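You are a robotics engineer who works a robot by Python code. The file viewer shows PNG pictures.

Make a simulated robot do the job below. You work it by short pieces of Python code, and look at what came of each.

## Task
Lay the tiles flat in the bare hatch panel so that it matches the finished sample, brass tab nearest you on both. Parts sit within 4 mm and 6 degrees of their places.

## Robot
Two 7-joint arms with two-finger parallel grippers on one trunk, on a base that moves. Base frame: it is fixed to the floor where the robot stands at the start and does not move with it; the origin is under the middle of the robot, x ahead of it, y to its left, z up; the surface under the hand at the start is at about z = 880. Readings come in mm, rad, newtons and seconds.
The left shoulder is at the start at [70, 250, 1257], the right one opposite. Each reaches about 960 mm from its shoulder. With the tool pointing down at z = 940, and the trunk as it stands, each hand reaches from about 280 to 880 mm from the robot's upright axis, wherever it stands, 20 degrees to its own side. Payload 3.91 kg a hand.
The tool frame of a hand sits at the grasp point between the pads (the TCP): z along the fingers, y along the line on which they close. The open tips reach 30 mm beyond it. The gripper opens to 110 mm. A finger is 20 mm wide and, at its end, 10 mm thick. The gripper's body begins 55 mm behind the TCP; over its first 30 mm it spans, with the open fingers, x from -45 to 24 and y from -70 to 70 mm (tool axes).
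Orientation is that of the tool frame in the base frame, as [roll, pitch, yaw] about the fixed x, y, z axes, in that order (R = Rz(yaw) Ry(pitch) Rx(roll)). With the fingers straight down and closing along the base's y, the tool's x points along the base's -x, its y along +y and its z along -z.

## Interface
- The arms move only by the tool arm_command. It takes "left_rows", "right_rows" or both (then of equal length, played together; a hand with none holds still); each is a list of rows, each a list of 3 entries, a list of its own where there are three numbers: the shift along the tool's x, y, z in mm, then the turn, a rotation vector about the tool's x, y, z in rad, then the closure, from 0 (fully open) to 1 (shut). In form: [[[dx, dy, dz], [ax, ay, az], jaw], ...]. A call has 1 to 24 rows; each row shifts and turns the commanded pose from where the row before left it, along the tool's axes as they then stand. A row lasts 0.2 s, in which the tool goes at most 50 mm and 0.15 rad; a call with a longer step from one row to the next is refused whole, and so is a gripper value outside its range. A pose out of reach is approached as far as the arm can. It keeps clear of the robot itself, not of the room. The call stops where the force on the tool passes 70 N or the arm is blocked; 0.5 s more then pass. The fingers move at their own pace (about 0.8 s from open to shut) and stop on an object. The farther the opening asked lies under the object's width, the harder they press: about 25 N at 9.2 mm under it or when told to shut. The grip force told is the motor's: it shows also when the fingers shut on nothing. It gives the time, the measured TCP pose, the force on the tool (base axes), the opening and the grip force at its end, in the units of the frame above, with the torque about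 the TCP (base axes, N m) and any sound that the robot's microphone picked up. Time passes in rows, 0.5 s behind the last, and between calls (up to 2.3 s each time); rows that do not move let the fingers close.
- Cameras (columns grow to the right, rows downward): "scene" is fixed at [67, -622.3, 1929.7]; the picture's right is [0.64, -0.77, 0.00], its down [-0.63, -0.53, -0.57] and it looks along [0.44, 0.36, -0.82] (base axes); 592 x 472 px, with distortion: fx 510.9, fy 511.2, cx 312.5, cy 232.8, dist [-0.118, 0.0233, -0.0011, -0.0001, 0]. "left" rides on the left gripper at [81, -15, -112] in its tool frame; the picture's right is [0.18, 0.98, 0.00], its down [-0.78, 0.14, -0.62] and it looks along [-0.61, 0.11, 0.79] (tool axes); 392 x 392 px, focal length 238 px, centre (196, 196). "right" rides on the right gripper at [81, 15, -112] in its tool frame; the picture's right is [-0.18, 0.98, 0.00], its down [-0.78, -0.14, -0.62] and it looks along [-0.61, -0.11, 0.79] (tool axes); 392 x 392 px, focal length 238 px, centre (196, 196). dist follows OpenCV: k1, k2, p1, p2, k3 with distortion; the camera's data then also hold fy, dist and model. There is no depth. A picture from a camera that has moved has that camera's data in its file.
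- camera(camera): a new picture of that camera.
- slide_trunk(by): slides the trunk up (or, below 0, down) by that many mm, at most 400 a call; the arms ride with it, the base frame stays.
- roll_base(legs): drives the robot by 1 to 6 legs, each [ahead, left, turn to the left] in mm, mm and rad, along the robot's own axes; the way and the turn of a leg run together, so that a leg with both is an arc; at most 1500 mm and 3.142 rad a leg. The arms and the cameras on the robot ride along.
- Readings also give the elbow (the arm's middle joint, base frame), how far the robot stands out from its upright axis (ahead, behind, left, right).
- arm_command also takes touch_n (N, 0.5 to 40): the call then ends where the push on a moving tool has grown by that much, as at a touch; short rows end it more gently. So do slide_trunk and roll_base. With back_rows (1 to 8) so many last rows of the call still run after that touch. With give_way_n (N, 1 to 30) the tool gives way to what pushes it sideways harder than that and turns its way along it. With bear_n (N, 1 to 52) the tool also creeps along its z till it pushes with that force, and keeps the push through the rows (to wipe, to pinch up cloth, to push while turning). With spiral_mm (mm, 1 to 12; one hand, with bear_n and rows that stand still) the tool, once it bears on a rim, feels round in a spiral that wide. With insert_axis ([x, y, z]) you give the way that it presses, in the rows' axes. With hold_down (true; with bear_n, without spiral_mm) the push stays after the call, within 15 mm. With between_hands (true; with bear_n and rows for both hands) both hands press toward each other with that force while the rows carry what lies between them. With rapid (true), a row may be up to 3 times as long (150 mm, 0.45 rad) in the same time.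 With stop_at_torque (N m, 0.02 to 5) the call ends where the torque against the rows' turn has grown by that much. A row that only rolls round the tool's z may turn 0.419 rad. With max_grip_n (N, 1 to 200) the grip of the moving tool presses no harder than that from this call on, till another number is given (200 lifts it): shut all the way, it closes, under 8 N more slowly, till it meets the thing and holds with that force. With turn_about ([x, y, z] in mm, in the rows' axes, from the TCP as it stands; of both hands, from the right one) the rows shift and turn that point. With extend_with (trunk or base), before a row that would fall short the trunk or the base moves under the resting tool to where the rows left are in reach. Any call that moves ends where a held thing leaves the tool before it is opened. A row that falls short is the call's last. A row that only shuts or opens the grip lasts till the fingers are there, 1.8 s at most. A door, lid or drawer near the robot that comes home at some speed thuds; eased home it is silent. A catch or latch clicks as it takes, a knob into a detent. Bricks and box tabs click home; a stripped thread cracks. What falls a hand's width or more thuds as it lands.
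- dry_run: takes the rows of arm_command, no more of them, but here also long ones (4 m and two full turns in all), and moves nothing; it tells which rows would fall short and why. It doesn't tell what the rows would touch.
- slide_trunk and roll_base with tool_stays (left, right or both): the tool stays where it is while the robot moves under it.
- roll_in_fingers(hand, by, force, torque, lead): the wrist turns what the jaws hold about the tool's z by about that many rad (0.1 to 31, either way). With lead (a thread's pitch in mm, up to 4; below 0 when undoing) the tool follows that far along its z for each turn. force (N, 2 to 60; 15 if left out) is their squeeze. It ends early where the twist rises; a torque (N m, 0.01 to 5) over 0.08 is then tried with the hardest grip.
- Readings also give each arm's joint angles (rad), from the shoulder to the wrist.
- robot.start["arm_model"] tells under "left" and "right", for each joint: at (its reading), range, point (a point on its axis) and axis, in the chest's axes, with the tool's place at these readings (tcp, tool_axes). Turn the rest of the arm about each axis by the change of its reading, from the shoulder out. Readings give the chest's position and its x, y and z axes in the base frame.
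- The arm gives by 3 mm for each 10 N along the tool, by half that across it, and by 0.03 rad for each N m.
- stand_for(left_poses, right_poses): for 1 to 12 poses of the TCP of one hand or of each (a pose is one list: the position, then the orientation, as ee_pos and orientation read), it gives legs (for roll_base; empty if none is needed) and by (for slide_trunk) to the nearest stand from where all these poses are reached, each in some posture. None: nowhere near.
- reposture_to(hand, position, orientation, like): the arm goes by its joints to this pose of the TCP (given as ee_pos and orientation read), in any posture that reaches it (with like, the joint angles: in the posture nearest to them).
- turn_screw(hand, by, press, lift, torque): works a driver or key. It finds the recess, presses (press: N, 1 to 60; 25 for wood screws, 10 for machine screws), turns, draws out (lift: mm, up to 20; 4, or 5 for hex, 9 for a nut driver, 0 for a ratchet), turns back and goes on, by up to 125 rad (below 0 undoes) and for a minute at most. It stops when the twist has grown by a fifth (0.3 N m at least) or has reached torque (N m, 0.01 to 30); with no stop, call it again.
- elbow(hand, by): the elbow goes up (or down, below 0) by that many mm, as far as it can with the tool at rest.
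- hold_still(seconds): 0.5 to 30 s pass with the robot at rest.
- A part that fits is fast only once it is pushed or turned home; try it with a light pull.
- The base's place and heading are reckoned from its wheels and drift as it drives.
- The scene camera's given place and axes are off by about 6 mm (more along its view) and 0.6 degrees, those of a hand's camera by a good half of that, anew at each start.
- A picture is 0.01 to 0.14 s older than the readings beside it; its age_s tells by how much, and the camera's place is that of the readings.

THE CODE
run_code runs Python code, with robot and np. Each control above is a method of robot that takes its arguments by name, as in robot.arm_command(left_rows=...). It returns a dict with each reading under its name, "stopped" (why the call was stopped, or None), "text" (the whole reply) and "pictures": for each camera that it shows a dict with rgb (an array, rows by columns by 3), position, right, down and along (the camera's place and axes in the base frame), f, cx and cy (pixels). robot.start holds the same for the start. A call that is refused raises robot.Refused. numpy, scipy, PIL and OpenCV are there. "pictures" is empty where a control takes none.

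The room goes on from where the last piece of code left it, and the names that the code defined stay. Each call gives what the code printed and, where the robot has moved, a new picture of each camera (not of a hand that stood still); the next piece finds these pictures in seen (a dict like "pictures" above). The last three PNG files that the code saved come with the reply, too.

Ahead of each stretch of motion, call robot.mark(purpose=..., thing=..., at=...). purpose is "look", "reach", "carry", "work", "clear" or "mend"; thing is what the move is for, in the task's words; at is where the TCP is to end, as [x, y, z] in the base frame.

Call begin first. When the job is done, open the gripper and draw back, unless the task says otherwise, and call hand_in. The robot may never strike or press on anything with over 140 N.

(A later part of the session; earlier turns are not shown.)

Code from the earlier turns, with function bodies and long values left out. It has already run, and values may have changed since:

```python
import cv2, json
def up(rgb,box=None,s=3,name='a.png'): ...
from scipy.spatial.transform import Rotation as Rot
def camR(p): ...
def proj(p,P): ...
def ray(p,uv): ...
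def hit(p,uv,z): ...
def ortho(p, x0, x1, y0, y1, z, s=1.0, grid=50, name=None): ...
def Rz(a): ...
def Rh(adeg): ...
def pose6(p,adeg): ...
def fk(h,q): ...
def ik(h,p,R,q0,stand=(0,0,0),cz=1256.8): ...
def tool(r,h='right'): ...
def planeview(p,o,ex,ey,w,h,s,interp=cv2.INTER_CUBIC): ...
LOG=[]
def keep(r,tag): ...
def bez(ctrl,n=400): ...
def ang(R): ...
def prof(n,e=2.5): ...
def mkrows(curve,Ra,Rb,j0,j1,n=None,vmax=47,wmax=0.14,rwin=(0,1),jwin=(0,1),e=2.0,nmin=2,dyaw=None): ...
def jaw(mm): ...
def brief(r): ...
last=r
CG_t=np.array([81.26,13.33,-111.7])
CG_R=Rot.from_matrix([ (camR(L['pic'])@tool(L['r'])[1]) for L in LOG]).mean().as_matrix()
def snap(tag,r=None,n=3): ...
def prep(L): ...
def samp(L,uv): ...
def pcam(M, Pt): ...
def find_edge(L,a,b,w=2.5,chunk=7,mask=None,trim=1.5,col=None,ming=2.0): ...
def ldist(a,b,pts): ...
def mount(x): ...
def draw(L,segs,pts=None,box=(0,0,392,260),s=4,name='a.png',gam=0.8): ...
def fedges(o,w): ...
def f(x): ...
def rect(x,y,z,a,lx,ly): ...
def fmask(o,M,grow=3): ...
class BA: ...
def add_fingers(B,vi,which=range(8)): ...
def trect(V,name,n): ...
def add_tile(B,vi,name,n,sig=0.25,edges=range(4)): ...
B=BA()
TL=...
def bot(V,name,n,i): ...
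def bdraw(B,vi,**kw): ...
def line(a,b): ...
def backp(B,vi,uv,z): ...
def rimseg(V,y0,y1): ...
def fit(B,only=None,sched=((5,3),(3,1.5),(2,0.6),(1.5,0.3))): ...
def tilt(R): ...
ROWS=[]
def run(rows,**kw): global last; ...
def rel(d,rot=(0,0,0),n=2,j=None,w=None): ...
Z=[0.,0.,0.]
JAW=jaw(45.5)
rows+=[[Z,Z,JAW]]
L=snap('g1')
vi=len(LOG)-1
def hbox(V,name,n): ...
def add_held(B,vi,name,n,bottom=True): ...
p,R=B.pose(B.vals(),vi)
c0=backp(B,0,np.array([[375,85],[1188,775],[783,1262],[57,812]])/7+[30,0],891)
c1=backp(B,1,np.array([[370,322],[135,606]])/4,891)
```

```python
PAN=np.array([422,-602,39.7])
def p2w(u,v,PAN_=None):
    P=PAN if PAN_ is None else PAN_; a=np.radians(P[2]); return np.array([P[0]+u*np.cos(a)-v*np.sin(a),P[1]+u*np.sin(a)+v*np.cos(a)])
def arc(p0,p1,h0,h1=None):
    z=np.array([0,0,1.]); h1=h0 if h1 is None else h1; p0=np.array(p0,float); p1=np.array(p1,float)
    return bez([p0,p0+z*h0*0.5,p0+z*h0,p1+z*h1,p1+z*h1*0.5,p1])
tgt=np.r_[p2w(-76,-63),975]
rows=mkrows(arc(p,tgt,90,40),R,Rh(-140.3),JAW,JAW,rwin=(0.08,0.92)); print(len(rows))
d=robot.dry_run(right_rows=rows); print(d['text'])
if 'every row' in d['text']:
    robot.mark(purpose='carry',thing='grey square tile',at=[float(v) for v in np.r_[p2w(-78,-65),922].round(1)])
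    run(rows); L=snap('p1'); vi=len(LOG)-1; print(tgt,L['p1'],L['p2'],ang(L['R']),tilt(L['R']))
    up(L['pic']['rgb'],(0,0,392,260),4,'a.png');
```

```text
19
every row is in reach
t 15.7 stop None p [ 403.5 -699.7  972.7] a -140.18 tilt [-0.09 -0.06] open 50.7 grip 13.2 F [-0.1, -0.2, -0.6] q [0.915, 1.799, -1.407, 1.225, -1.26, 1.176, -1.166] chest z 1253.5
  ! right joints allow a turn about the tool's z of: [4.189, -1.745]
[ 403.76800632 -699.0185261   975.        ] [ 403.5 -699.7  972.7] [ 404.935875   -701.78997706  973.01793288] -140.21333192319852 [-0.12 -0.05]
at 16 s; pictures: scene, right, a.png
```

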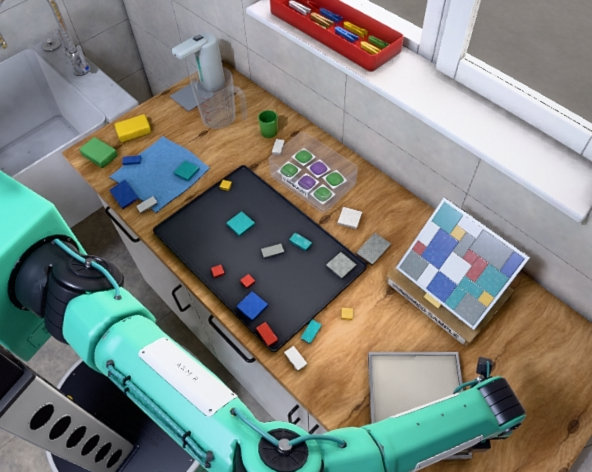

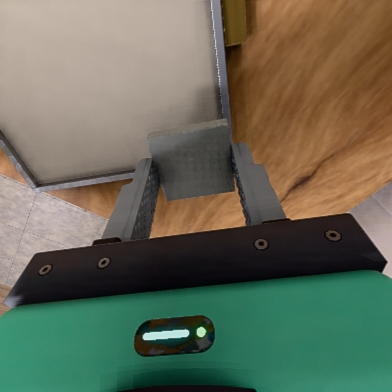

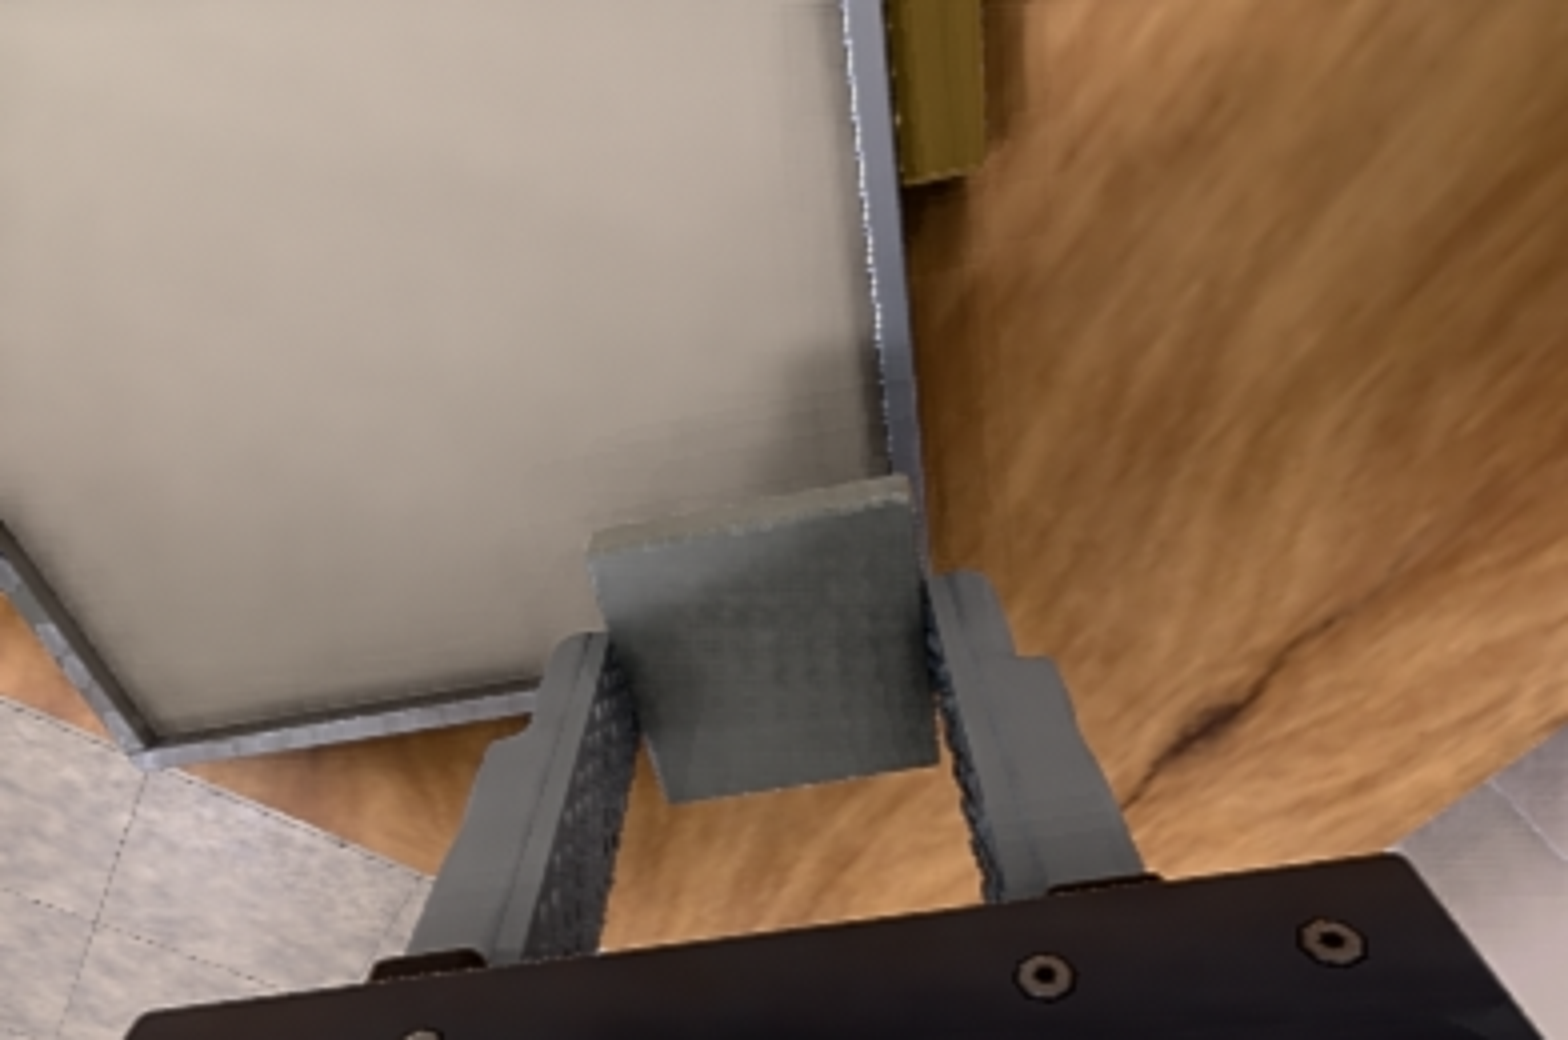

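```python
def pedge(V,side,kind):
    x,y,a=V['pan']; W,H,rw,zt,zf=V['pd']
    e=2*rw if kind in('ot','ob') else 0; z={'ot':zt,'it':zt,'ib':zf,'ob':V['ztab'][0]}[kind]
    return rect(x,y,z,a,W+e,H+e)[[side,(side+1)%4]]   # side 0: tab side, 1: +u, 2: +v, 3: -u
def w2p(P,pan):
    a=np.radians(pan[2]); d=np.array(P)[...,:2]-pan[:2]; return np.stack([d[...,0]*np.cos(a)+d[...,1]*np.sin(a),-d[...,0]*np.sin(a)+d[...,1]*np.cos(a)],-1)
def polymask(pts,grow=3):
    m=np.zeros((392,392),np.uint8); cv2.fillConvexPoly(m,cv2.convexHull(np.clip(pts,-2000,2000).round().astype(np.int32)),1)
    return cv2.dilate(m,np.ones((2*grow+1,2*grow+1),np.uint8))>0
def add_panel(B,vi,mask,sides=range(4),kinds=('ot','it','ib'),sig=0.3):
    V=B.vals(); p,R=B.pose(V,vi); c=w2p(p+R@CG_t,V['pan']); W,H=V['pd'][:2]
    ins=[c[1]+H/2,W/2-c[0],H/2-c[1],c[0]+W/2]
    for sd in sides:
        for k in kinds:
            if k=='ib' and ins[sd]<40: continue
            if k=='ot' and ins[sd]<-10: continue
            B.edge(vi,lambda V,sd=sd,k=k:clipseg(pedge(V,sd,k),p,R),['pan','pd','ztab'],mask=mask,sig=sig*(1.5 if k=='ib' else 1),ming=4,trim=5,chunk=12,w=2.0 if k!='ot' else 9)
            B.E[-1]['tag']=(sd,k)
def clipseg(S_,p,R):
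    o=p+R@CG_t; al=R@CG_R[2]; d=(S_-o)@al; S_=S_.copy()
    for i in (0,1):
        if d[i]<70 and d[1-i]>70: S_[i]=S_[i]+(S_[1-i]-S_[i])*(70-d[i])/(d[1-i]-d[i])
    return S_
B.par('pan',PAN,[5,5,2]); B.par('pd',[210,184,6,892,884],[3,3,2,3,3]); B.par('ztab',[880],[1.5])
B.view(vi,sp=0.9,sr=0.003); B.P['v0']['s'][:]=[3,3,1,0.003,0.003,0.006]
M=mount(B.P['mount']['v'])
mk=fmask(50.7,M)|polymask(pcam(M,hbox(B.vals(),'H1',(2,2))))
add_panel(B,vi,mk); add_held(B,vi,'H1',(2,2))
add_panel(B,0,LOG[0]['mask'],kinds=('ot',),sig=0.4); add_panel(B,1,LOG[1]['mask'],kinds=('ot',),sig=0.4)
fit(B,[0,1,vi]); B.show(['mount','dims','H1','pan','pd','v0','v1','v%d'%vi]); print(B.rms(vi)); p,R=B.pose(B.vals(),vi); print(p,ang(R),tilt(R))
bdraw(B,vi,name='a.png',gam=0.7,box=(0,0,280,220),s=5.5); bdraw(B,0,name='b.png',box=(30,0,210,190),s=6);
```

```text
Traceback (most recent call last):
  File "code25", line 30, in <module>
    add_panel(B,0,LOG[0]['mask'],kinds=('ot',),sig=0.4); add_panel(B,1,LOG[1]['mask'],kinds=('ot',),sig=0.4)
                  ~~~~~~^^^^^^^^
KeyError: 'mask'
at 16 s; pictures: none, as the robot has not moved
```

```python
LOG[0]['mask']=fmask(110,M)
add_panel(B,0,LOG[0]['mask'],kinds=('ot',),sig=0.4); add_panel(B,1,LOG[1]['mask'],kinds=('ot',),sig=0.4)
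fit(B,[0,1,vi]); B.show(['mount','dims','H1','pan','pd','v0','v1','v%d'%vi]); print(B.rms(vi)); p,R=B.pose(B.vals(),vi); print(p,ang(R),tilt(R))
bdraw(B,vi,name='a.png',gam=0.7,box=(0,0,280,220),s=5.5); bdraw(B,0,name='b.png',box=(30,0,210,190),s=6);
```

```text
mount [ 2.1780e-01  2.5636e+00 -2.2760e-01  3.7000e-03  1.8000e-03 -2.6000e-03] +- [0.3207 0.274  0.4306 0.0013 0.0019 0.0015]
dims [26.11  0.67  8.44] +- [0.16 0.22 0.15]
H1 [-0.26  0.   26.02  0.41  0.38 -0.18] +- [0.35 0.12 0.62 0.51 0.29 0.23]
pan [ 418.59 -601.73   39.43] +- [1.2  0.9  0.22]
pd [206.33 185.68   6.01 890.57 884.56] +- [0.93 1.54 0.14 1.45 1.5 ]
v0 [ 6.5630e-01 -1.6954e+00  3.7580e-01  1.1000e-03 -3.0000e-04 -9.0000e-04] +- [1.6559 1.6576 0.9684 0.0027 0.0028 0.0041]
v1 [ 1.706e-01 -3.558e-01  1.729e-01  6.000e-04 -7.000e-04  1.000e-04] +- [0.7799 0.8073 0.7524 0.0019 0.0024 0.0021]
v6 [ 0.0024  0.2036 -0.2954  0.0005 -0.0003  0.    ] +- [0.8543 0.8315 0.8562 0.0028 0.0029 0.0028]
(86, 0.224)
[ 404.22029602 -700.54139485  972.56360934] -140.21541042562293 [-0.09 -0.07]
at 16 s; pictures: a.png, b.png
```

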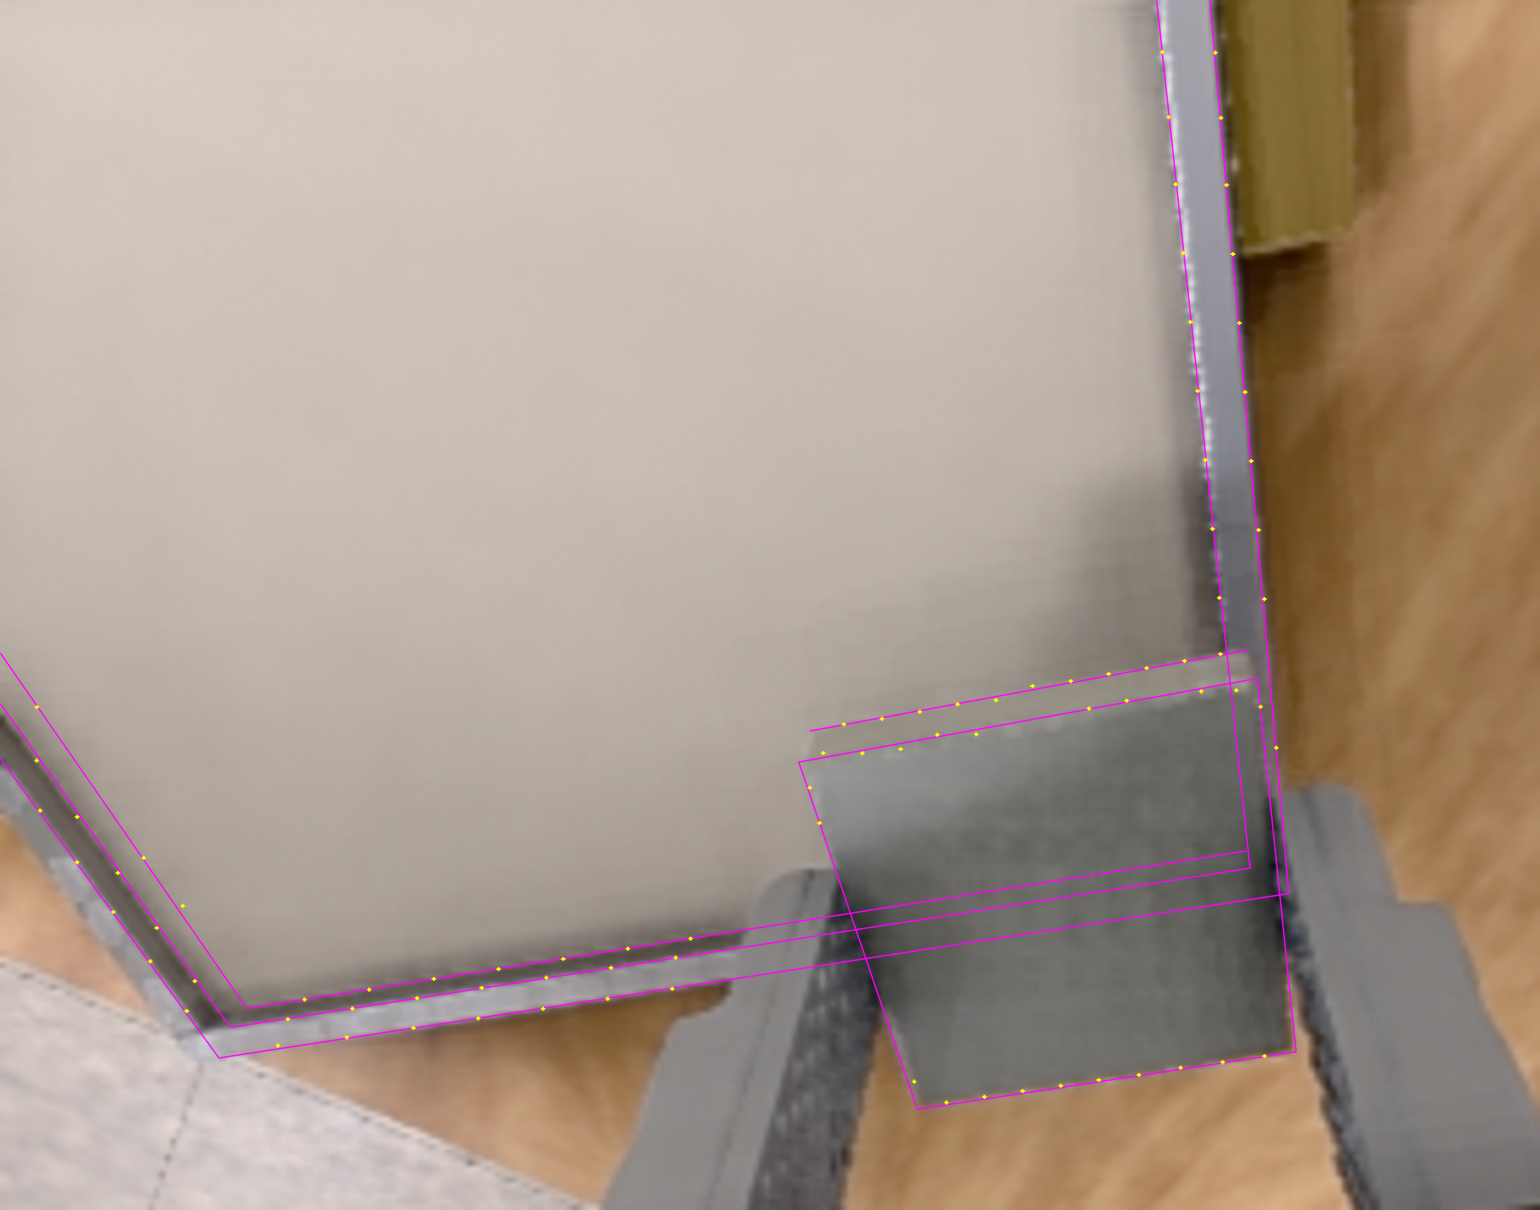

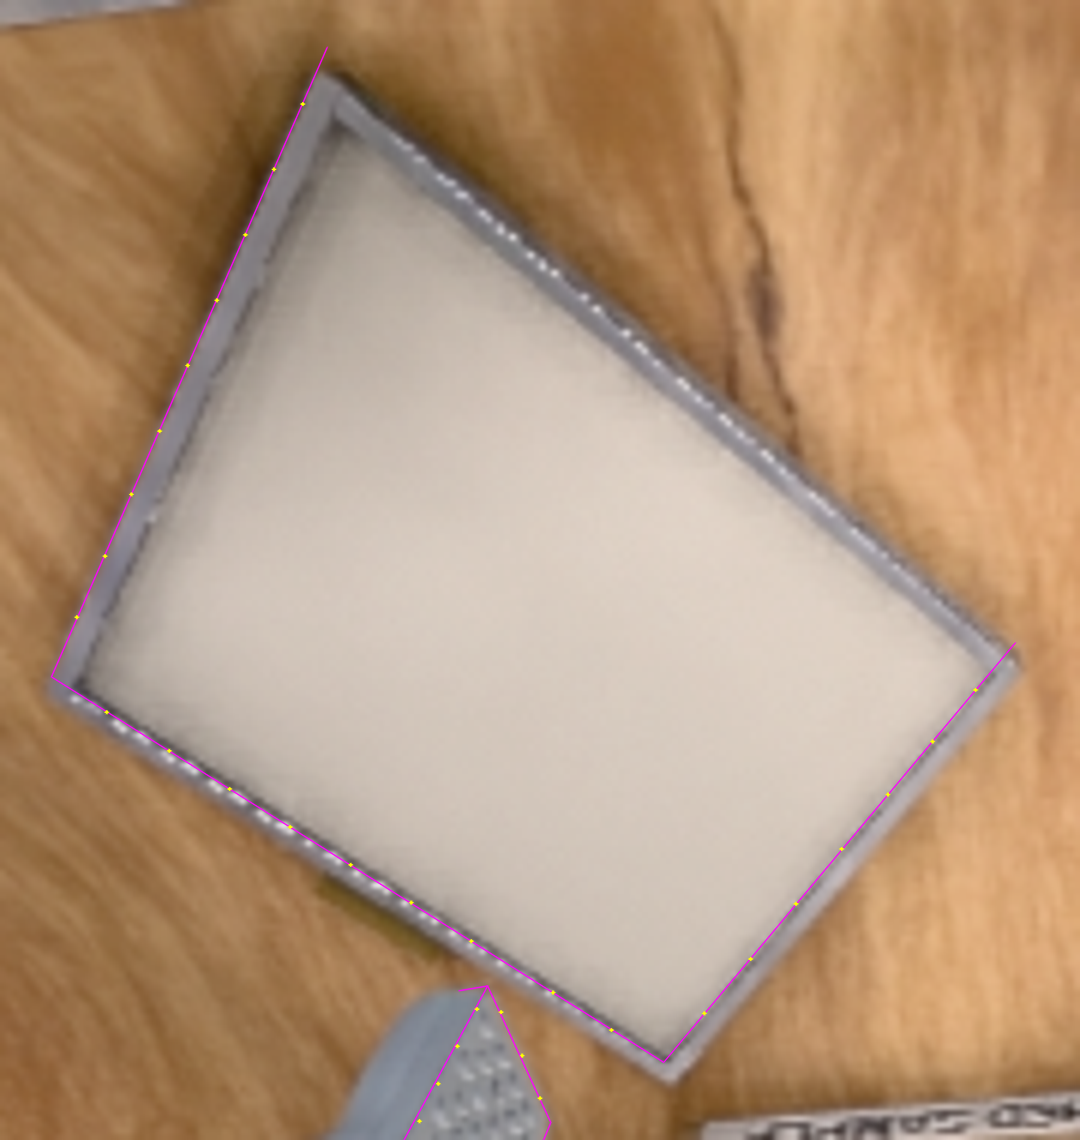

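```python
B.E=[e for e in B.E if 'pan' not in e['deps'] and not (e['vi']==6)]
def add_panel(B,vi,mask,sides=range(4),kinds=('ot','it','ib'),sig=0.3):
    V=B.vals(); p,R=B.pose(V,vi); c=w2p(p+R@CG_t,V['pan']); W,H=V['pd'][:2]
    ins=[c[1]+H/2,W/2-c[0],H/2-c[1],c[0]+W/2]
    for sd in sides:
        for k in kinds:
            if k=='ib' and ins[sd]<40: continue
            if k=='ot' and ins[sd]<-10: continue
            if k=='ob' and ins[sd]>-20: continue
            col={'ot':[1,0,-1],'ob':[1,0,-1],'ib':[-1,-1,-1],'it':None if ins[sd]<40 else [0.6,0.8,1.3]}[k]
            B.edge(vi,lambda V,sd=sd,k=k:clipseg(pedge(V,sd,k),p,R),['pan','pd','ztab'],mask=mask,sig=sig*(2 if k=='ib' else 1),ming=4,trim=5,chunk=12,w=1.5 if k in('it','ib') else 9,col=col)
            B.E[-1]['tag']=(sd,k)
B.P['pan']['v']=np.array([422,-603,39.6]); B.P['pd']['v']=np.array([210,184,6,891,885.])
for i in (0,6): B.P['v%d'%i]['v'][:]=0
add_panel(B,6,mk,kinds=('ot',)); add_panel(B,0,LOG[0]['mask'],kinds=('ot','ob'),sig=0.4); add_panel(B,1,LOG[1]['mask'],kinds=('ot','ob'),sig=0.4)
fit(B,[0,1,6],((7,4),(4,2),(2,0.6)))
add_panel(B,6,mk,kinds=('it','ib')); B.par('H1b',B.P['H1']['v'],[2,0.5,0.7,0.5,2,0.3]); add_held(B,6,'H1b',(2,2))
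fit(B,[6],((2,1),(1.5,0.3),(1.5,0.3)))
B.show(['mount','dims','H1','H1b','pan','pd','ztab','v0','v1','v6']); print(B.rms(vi)); p,R=B.pose(B.vals(),vi); print(p,ang(R),tilt(R))
bdraw(B,vi,name='a.png',gam=0.7,box=(0,0,280,220),s=5.5); bdraw(B,0,name='b.png',box=(30,0,210,190),s=6);
```

```text
mount [ 0.0831  2.4859  0.1791  0.004   0.0025 -0.0025] +- [0.3135 0.2642 0.3933 0.0013 0.0018 0.0015]
dims [25.93  0.62  8.49] +- [0.14 0.22 0.15]
H1 [ 7.000e-02  1.000e-02  2.515e+01 -3.400e-01 -2.200e-01 -2.600e-01] +- [0.33 0.12 0.57 0.55 0.33 0.23]
H1b [-0.33  0.17 25.63 -0.55  1.82 -0.41] +- [0.29 0.13 0.48 0.39 0.38 0.22]
pan [ 422.45 -599.79   39.37] +- [0.84 0.74 0.19]
pd [209.94 184.21   6.32 896.76 884.31] +- [0.87 1.12 0.13 1.37 1.51]
ztab [881.15] +- [1.32]
v0 [-3.219e-01 -4.540e-01 -3.473e-01  2.000e-04  1.000e-04  1.200e-03] +- [1.473  1.2651 0.876  0.0026 0.0028 0.0039]
v1 [ 4.927e-01  3.003e-01 -5.400e-01  0.000e+00 -1.700e-03 -4.000e-04] +- [0.7301 0.7635 0.686  0.0019 0.0023 0.0018]
v6 [-3.957e-01 -8.614e-01 -4.543e-01 -5.000e-04 -1.600e-03 -1.200e-03] +- [0.8062 0.782  0.6783 0.0027 0.0029 0.0026]
(87, 0.275)
[ 403.8222335  -701.60640669  972.40469751] -140.14424561618281 [-0.15 -0.14]
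at 16 s; pictures: a.png, b.png
```

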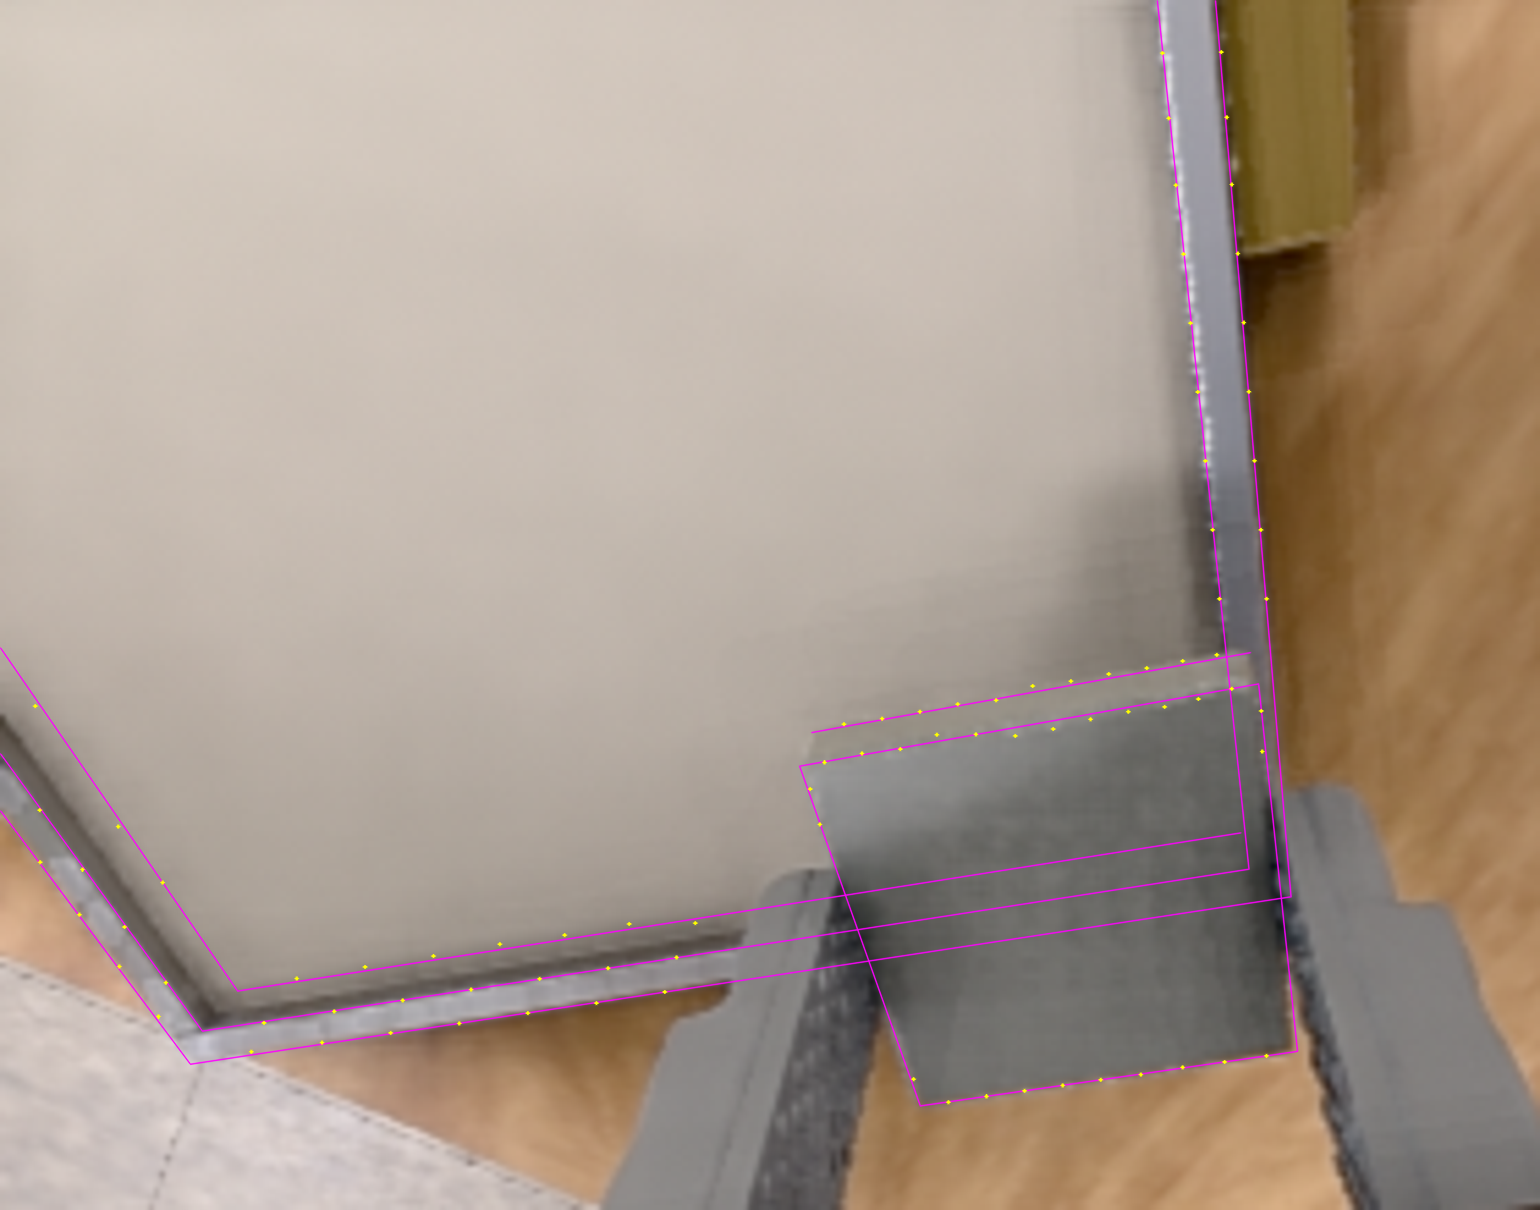

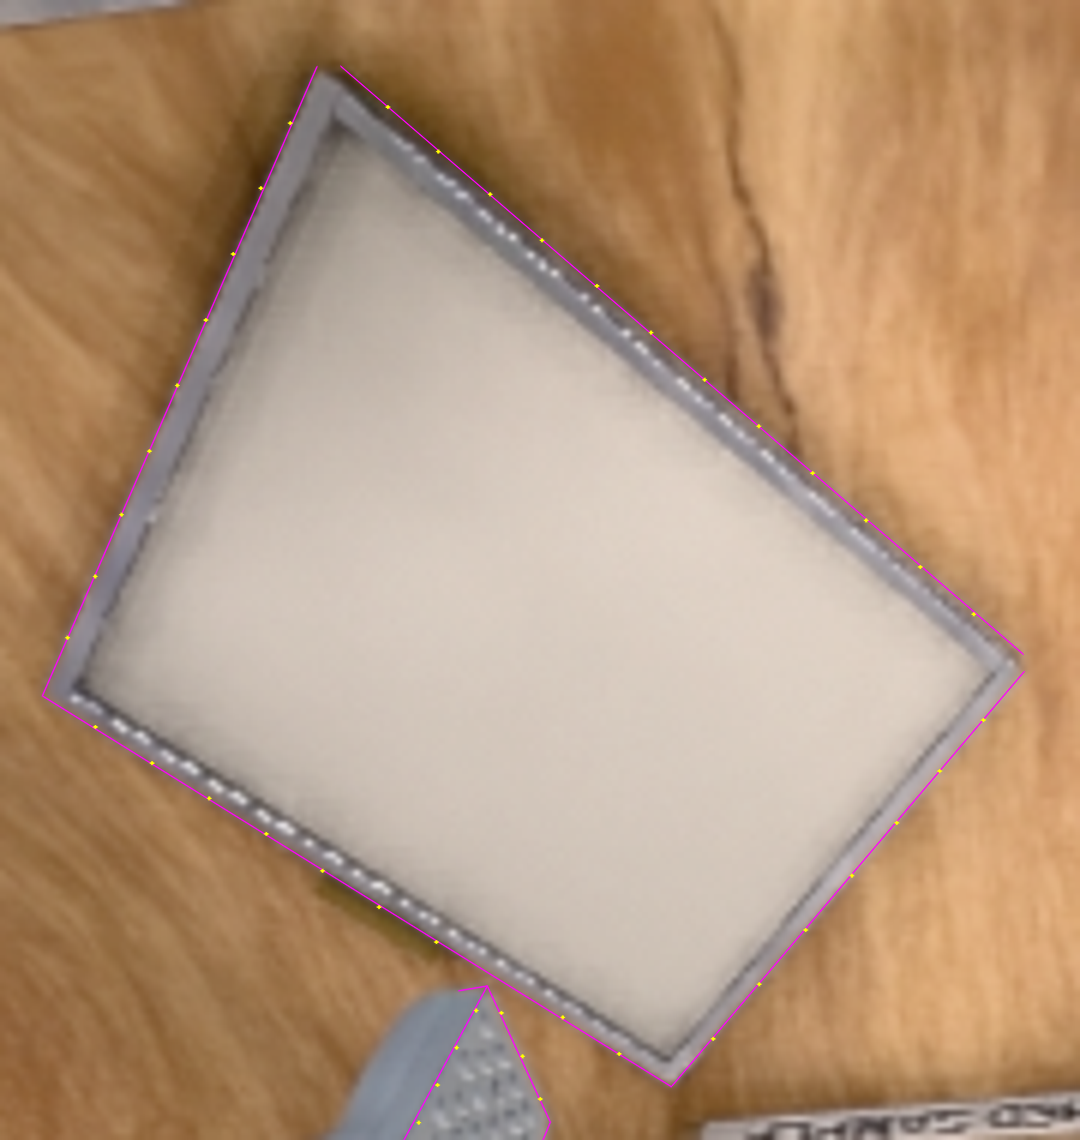

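```python
B.P['pd']['m']=np.array([210,184,6,896,890.]); B.P['pd']['v'][4]=B.P['pd']['v'][3]-6
for e in B.E:
    if e.get('tag',(0,0))[1] in('ot','ob'): e['kw']['col']=None; e['kw']['w']=1.3
    if e.get('tag',(0,0))[1]=='ob': e['sig']=1.0
fit(B,[0,1,6],((1.3,0.6),(1.3,0.3),(1.3,0.3)))
B.show(['dims','pan','pd','ztab']); p,R=B.pose(B.vals(),6); print(p,ang(R),tilt(R))
V=B.vals(); W,H=V['pd'][:2]
tgt=np.r_[p2w(-W/2+25.7+2,-H/2+25.7+2,V['pan']),V['pd'][3]+34+10]; print(tgt)
run(mkrows(line(p,tgt),R,Rh(V['pan'][2]-180),JAW,JAW,n=3)); L=snap('p2'); vi=len(LOG)-1; print(L['p1'],L['p2'],ang(L['R']),tilt(L['R']))
B.view(vi,sp=0.9,sr=0.003); add_panel(B,vi,mk,kinds=('ot',)); fit(B,[vi],((5,3),(3,1)))
for e in B.E:
    if e.get('tag',(0,0))[1]=='ot': e['kw']['col']=None; e['kw']['w']=1.3
add_panel(B,vi,mk,kinds=('it','ib')); add_held(B,vi,'H1b',(2,2)); fit(B,[vi,6],((1.5,0.6),(1.3,0.3),(1.3,0.3)))
B.show(['mount','dims','H1','H1b','pan','pd','ztab','v6','v7']); print(B.rms(vi)); p,R=B.pose(B.vals(),vi); print(p,ang(R),tilt(R))
bdraw(B,vi,name='a.png',gam=0.7,box=(0,0,280,240),s=5.5); 
```

```text
dims [26.01  0.64  8.5 ] +- [0.15 0.22 0.16]
pan [ 423.3  -598.74   39.41] +- [0.96 0.82 0.21]
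pd [210.26 184.47   5.93 897.21 891.61] +- [0.9  1.24 0.12 1.39 1.44]
ztab [880.45] +- [1.39]
[ 404.16469492 -701.07452609  972.48992403] -140.20579742130508 [-0.17 -0.08]
[ 404.45470173 -697.75647055  941.20705034]
t 16.8 stop None p [ 403.1 -696.5  942.1] a -140.75 tilt [-0.03  0.4 ] open 50.7 grip 13.8 F [-0.5, -0.4, -0.6] q [0.894, 1.772, -1.463, 1.215, -1.22, 1.1, -1.169] chest z 1253.6
  ! right joints allow a turn about the tool's z of: [4.189, -1.745]
[ 403.1 -696.5  942.1] [ 404.46289937 -697.24561494  942.94153448] -140.76947315420585 [-0.04  0.39]
mount [ 2.1160e-01  2.4727e+00 -2.7410e-01  4.2000e-03  1.7000e-03 -2.3000e-03] +- [0.3103 0.264  0.3955 0.0013 0.0018 0.0015]
dims [26.01  0.65  8.57] +- [0.15 0.22 0.15]
H1 [ 0.1  -0.   25.11 -0.33 -0.18 -0.27] +- [0.32 0.12 0.56 0.55 0.33 0.23]
H1b [-0.25  0.   25.71 -0.38  1.46 -0.23] +- [0.28 0.11 0.46 0.37 0.31 0.21]
pan [ 423.12 -598.43   39.45] +- [0.92 0.64 0.17]
pd [210.02 184.72   5.92 897.82 892.2 ] +- [0.87 1.33 0.09 1.29 1.33]
ztab [880.43] +- [1.43]
v6 [ 2.200e-02 -1.024e-01  2.432e-01  3.000e-04 -3.000e-04  2.000e-04] +- [0.661  0.6328 0.663  0.0026 0.0028 0.0024]
v7 [-9.120e-02 -1.776e-01 -7.874e-01 -9.000e-04 -0.000e+00 -4.000e-04] +- [0.6559 0.6245 0.6321 0.0027 0.0029 0.0024]
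(82, 0.191)
[ 403.69028073 -697.05038199  941.73337906] -140.74738208960673 [-0.1   0.39]
at 17 s; pictures: scene, right, a.png
```

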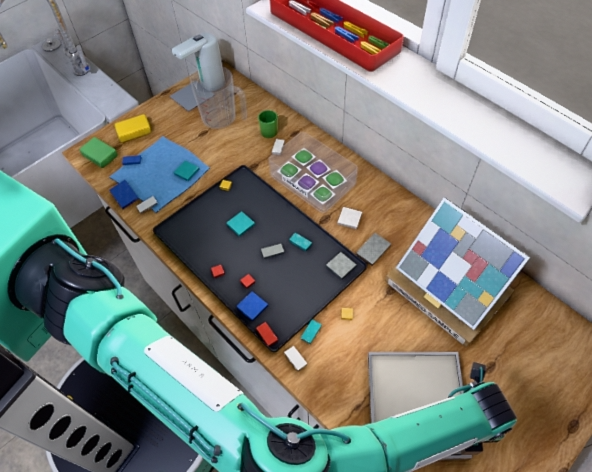

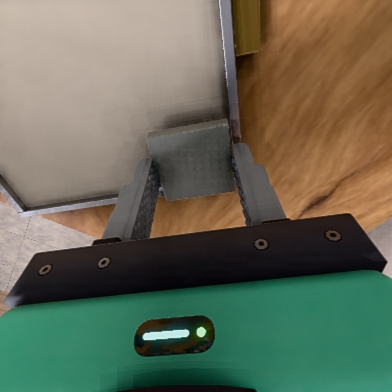

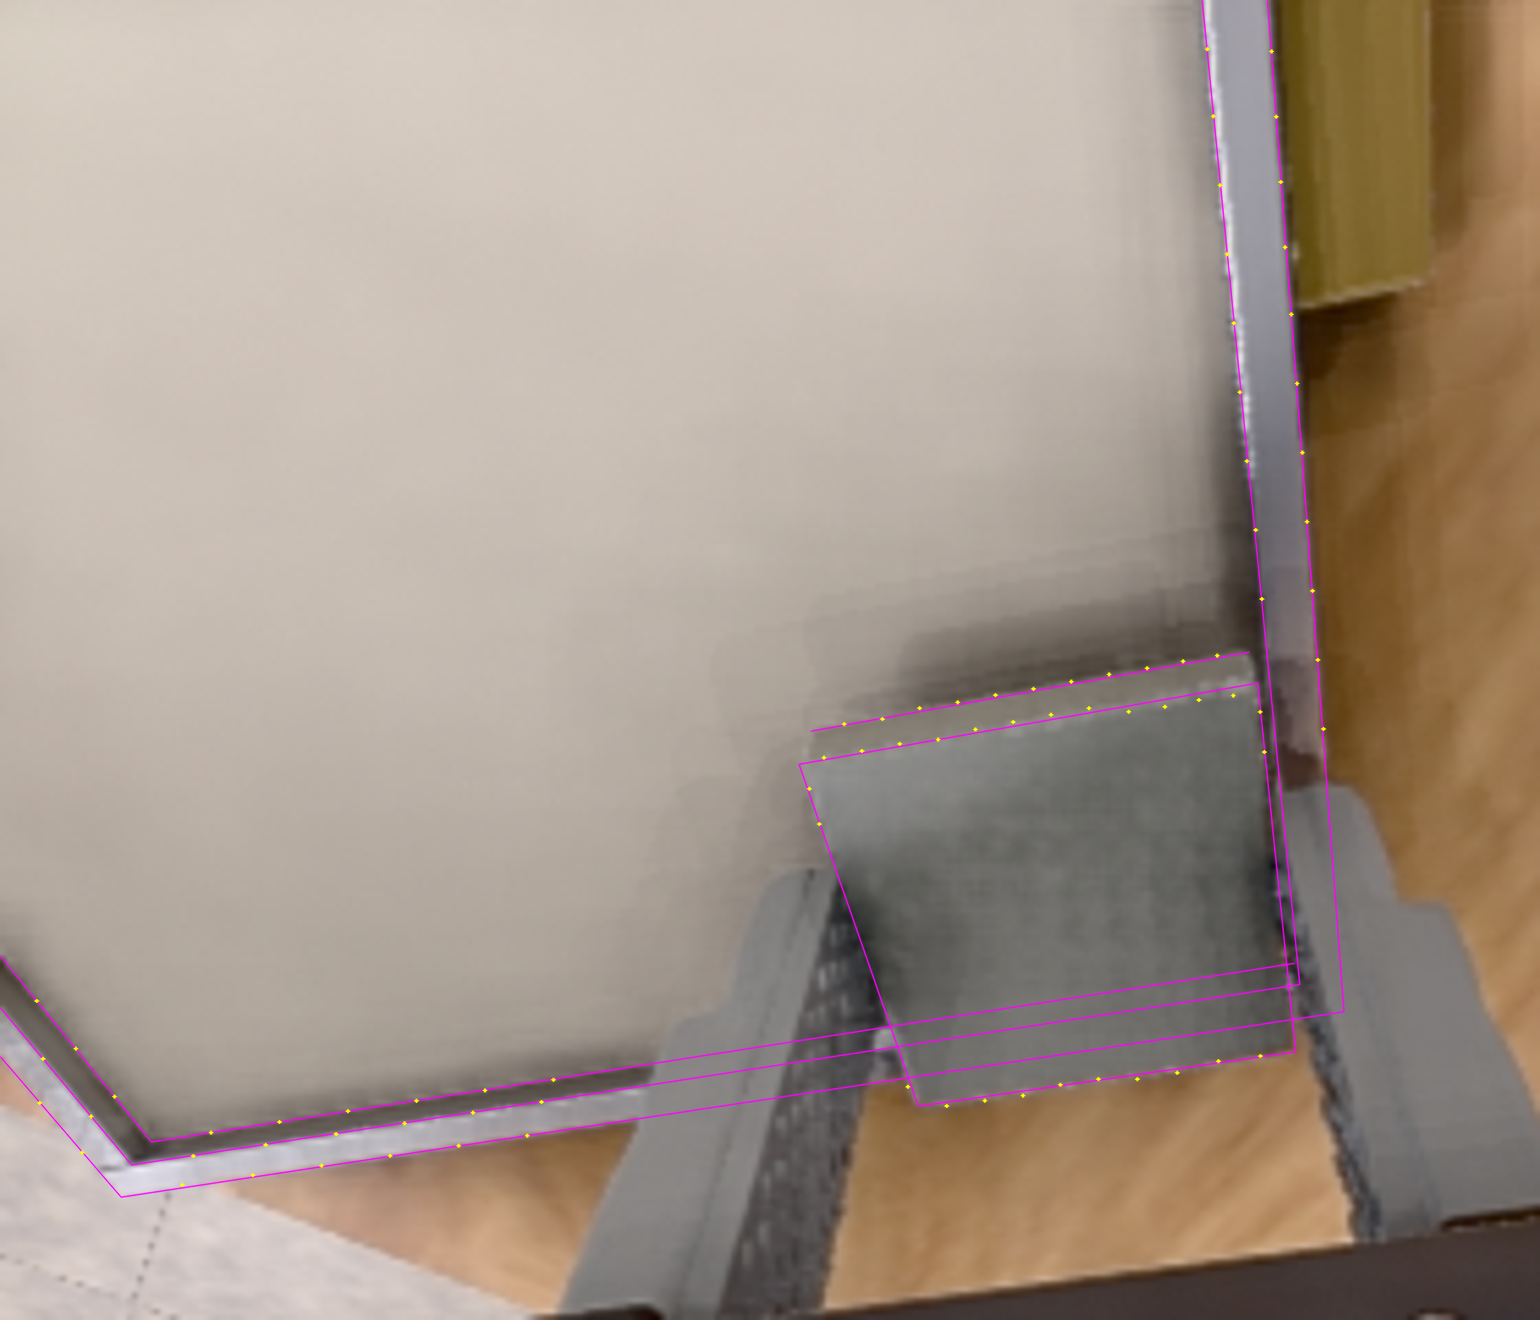

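```python
def integ(p,R,rows):
    p=p.copy(); R=R.copy()
    for d,a,j in rows: p=p+R@np.array(d); R=R@Rot.from_rotvec(a).as_matrix()
    return p,R
V=B.vals(); pc,Rc=B.pose(V,4); Rc=Rh(ang(Rc))@Rot.from_rotvec(np.radians([0.2,-0.15,0])).as_matrix()
for rows,kw,k in ROWS:
    pc,Rc=integ(pc,Rc,rows); pm,Rm=B.pose(V,k); print(k,(pm-pc).round(2),np.degrees(Rot.from_matrix(Rc.T@Rm).as_rotvec()).round(2),tilt(Rc),round(ang(Rc),2))
def held_state(B,vi,name,n):
    V=B.vals(); p,R=B.pose(V,vi); bx=hbox(V,name,n)@R.T+p; uv=w2p(bx[4:],V['pan'])
    d=(uv[0]-uv[1]+uv[3]-uv[2]); yaw=(np.degrees(np.arctan2(d[1],d[0]))+45)%90-45
    return dict(c=uv.mean(0),yaw=yaw,zb=bx[4:,2]-V['pd'][3],lo=uv.min(0),hi=uv.max(0),tip=(p+R@[0,0,30])[2]-V['pd'][3],p=p,R=R)
hs=held_state(B,7,'H1b',(2,2)); print({k:np.round(v,2) for k,v in hs.items() if k not in 'pR'}, V['pd'][:2]/2)
```

```text
5 [ 0.06 -0.13 -0.38] [0.21 0.3  0.06] [-0.1   0.05] -49.07
6 [ 0.26 -1.7  -2.17] [ 0.18 -0.27 -0.02] [-0.29  0.21] -140.24
7 [-0.74 -1.28 -2.26] [0.02 0.1  0.12] [-0.11  0.29] -140.63
{'c': array([-77.47, -63.92]), 'yaw': np.float64(0.04), 'zb': array([ 8.59, 10.25, 10.68,  9.02]), 'lo': array([-103.15,  -89.62]), 'hi': array([-51.79, -38.22]), 'tip': np.float64(13.92)} [105.00883875  92.36097322]
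at 17 s; pictures: none, as the robot has not moved
```

```python
def prel(hs,du,dv,dz,dyaw=0,**kw):
    a=np.radians(B.P['pan']['v'][2]); d=np.array([du*np.cos(a)-dv*np.sin(a),du*np.sin(a)+dv*np.cos(a),dz])
    return rel(hs['R'].T@d,rot=(0,0,-dyaw),**kw)
def look_panel(tag,hname,n,mk):
    L=snap(tag); vi=len(LOG)-1
    B.view(vi,sp=0.9,sr=0.003); add_panel(B,vi,mk,kinds=('ot',)); fit(B,[vi],((4,3),(3,1)))
    for e in B.E:
        if e.get('tag',(0,0))[1]=='ot': e['kw']['col']=None; e['kw']['w']=1.3
    add_panel(B,vi,mk,kinds=('it','ib')); add_held(B,vi,hname,n); fit(B,[vi],((1.5,0.6),(1.3,0.3),(1.3,0.3)))
    hs=held_state(B,vi,hname,n); print(B.rms(vi),{k:np.round(v,2).tolist() for k,v in hs.items() if k!='R'},tilt(hs['R']), B.P['pd']['v'].round(2)); return vi,hs
run(prel(hs,0,-1.5,-11.6,w=[3,3,2,1]),touch_n=3)
vi,hs=look_panel('p3','H1b',(2,2),mk)
bdraw(B,vi,name='a.png',gam=0.7,box=(0,0,280,240),s=5.5); 
```

```text
t 17.8 stop None p [ 404.8 -698.3  930.3] a -140.75 tilt [-0.03  0.4 ] open 50.7 grip 13.3 F [-0.3, -0.5, -0.6] q [0.885, 1.752, -1.477, 1.194, -1.208, 1.08, -1.178] chest z 1253.5
  ! right joints allow a turn about the tool's z of: [4.189, -1.745]
(82, 0.15) {'c': [-76.86, -65.99], 'yaw': 0.07, 'zb': [-1.38, -0.47, -0.51, -1.42], 'lo': [-102.58, -91.72], 'hi': [-51.13, -40.27], 'tip': 3.07, 'p': [405.42, -698.55, 930.88]} [-0.01  0.34] [210.04 184.69   5.9  897.8  892.22]
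at 18 s; pictures: scene, right, a.png
```

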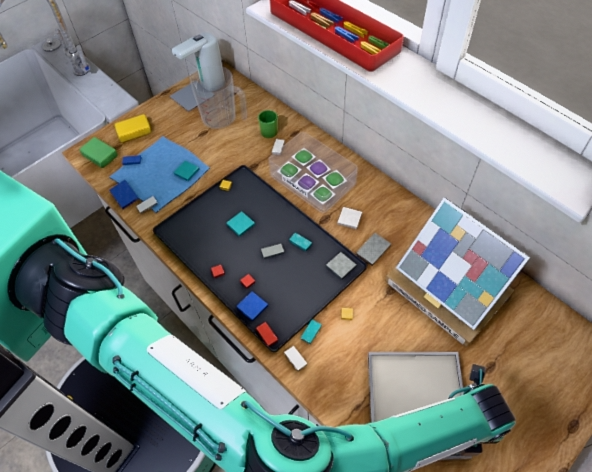

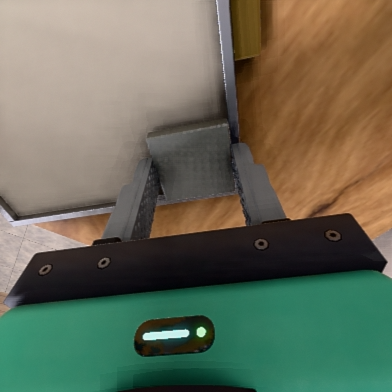

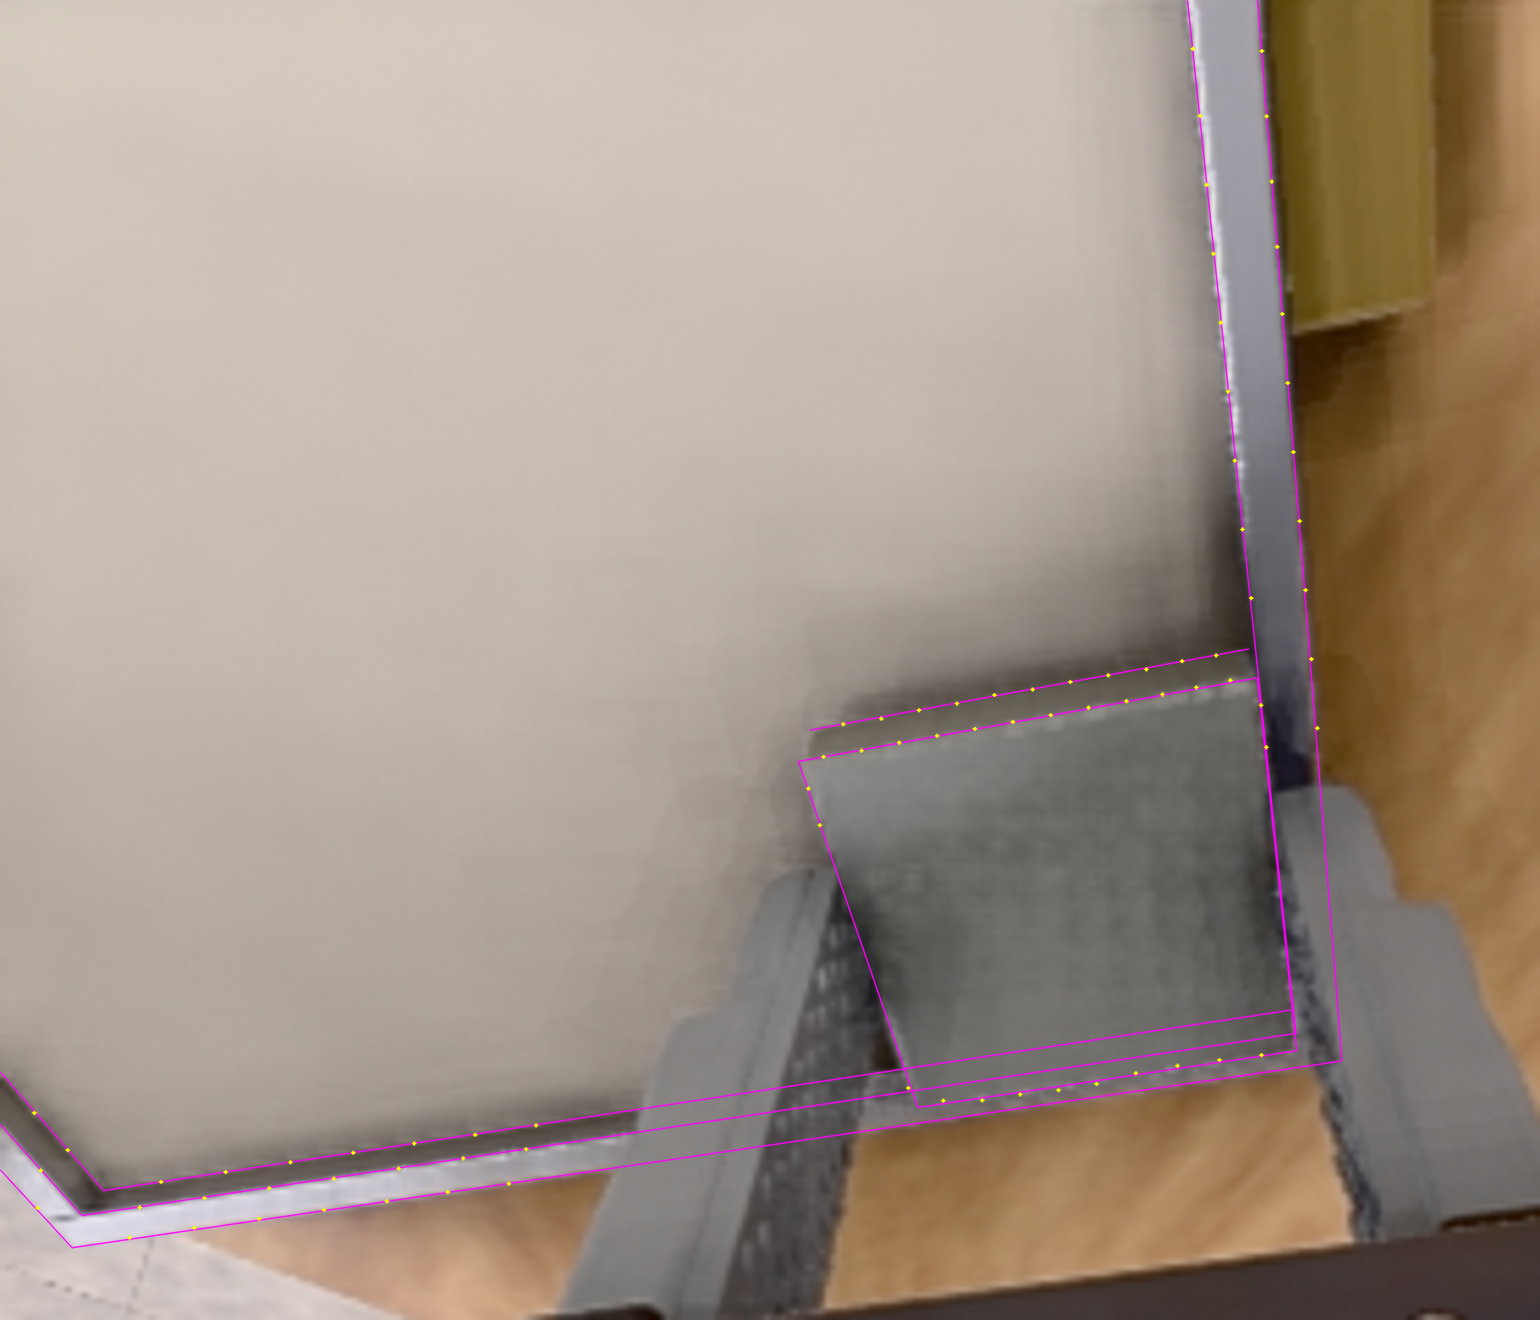

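```python
rows=prel(hs,-1.7,0.1,-1.5,w=[1,1])+prel(hs,0,0,-4.2,w=[1]*6)
run(rows,touch_n=2.5)
vi,hs=look_panel('p4','H1b',(2,2),mk)
bdraw(B,vi,name='a.png',gam=0.7,box=(0,0,280,240),s=5.5); 
```

```text
t 18.9 stop stopped in row 3 (right hand): the force on the tool changed by as much as was asked; the commanded pose now lies on the row's line, as far along as the tool got p [ 404.6 -699.1  929.8] a -140.7 tilt [-0.09  0.23] open 50.7 grip 13.4 F [-0.4, -0.3, 0.2] q [0.883, 1.752, -1.48, 1.192, -1.206, 1.077, -1.182] chest z 1253.5
  ! right joints allow a turn about the tool's z of: [4.189, -1.745]
  ! stopped in row 3 (right hand): the force on the tool changed by as much as was asked; the commanded pose now lies on the row's line, as far along as the tool got
(79, 0.162) {'c': [-78.5, -65.99], 'yaw': -0.02, 'zb': [-2.2, -1.5, -1.79, -2.49], 'lo': [-104.2, -91.69], 'hi': [-52.8, -40.29], 'tip': 1.97, 'p': [404.29, -699.55, 929.82]} [-0.09  0.22] [210.01 184.68   5.91 897.85 892.27]
at 19 s; pictures: scene, a.png
```

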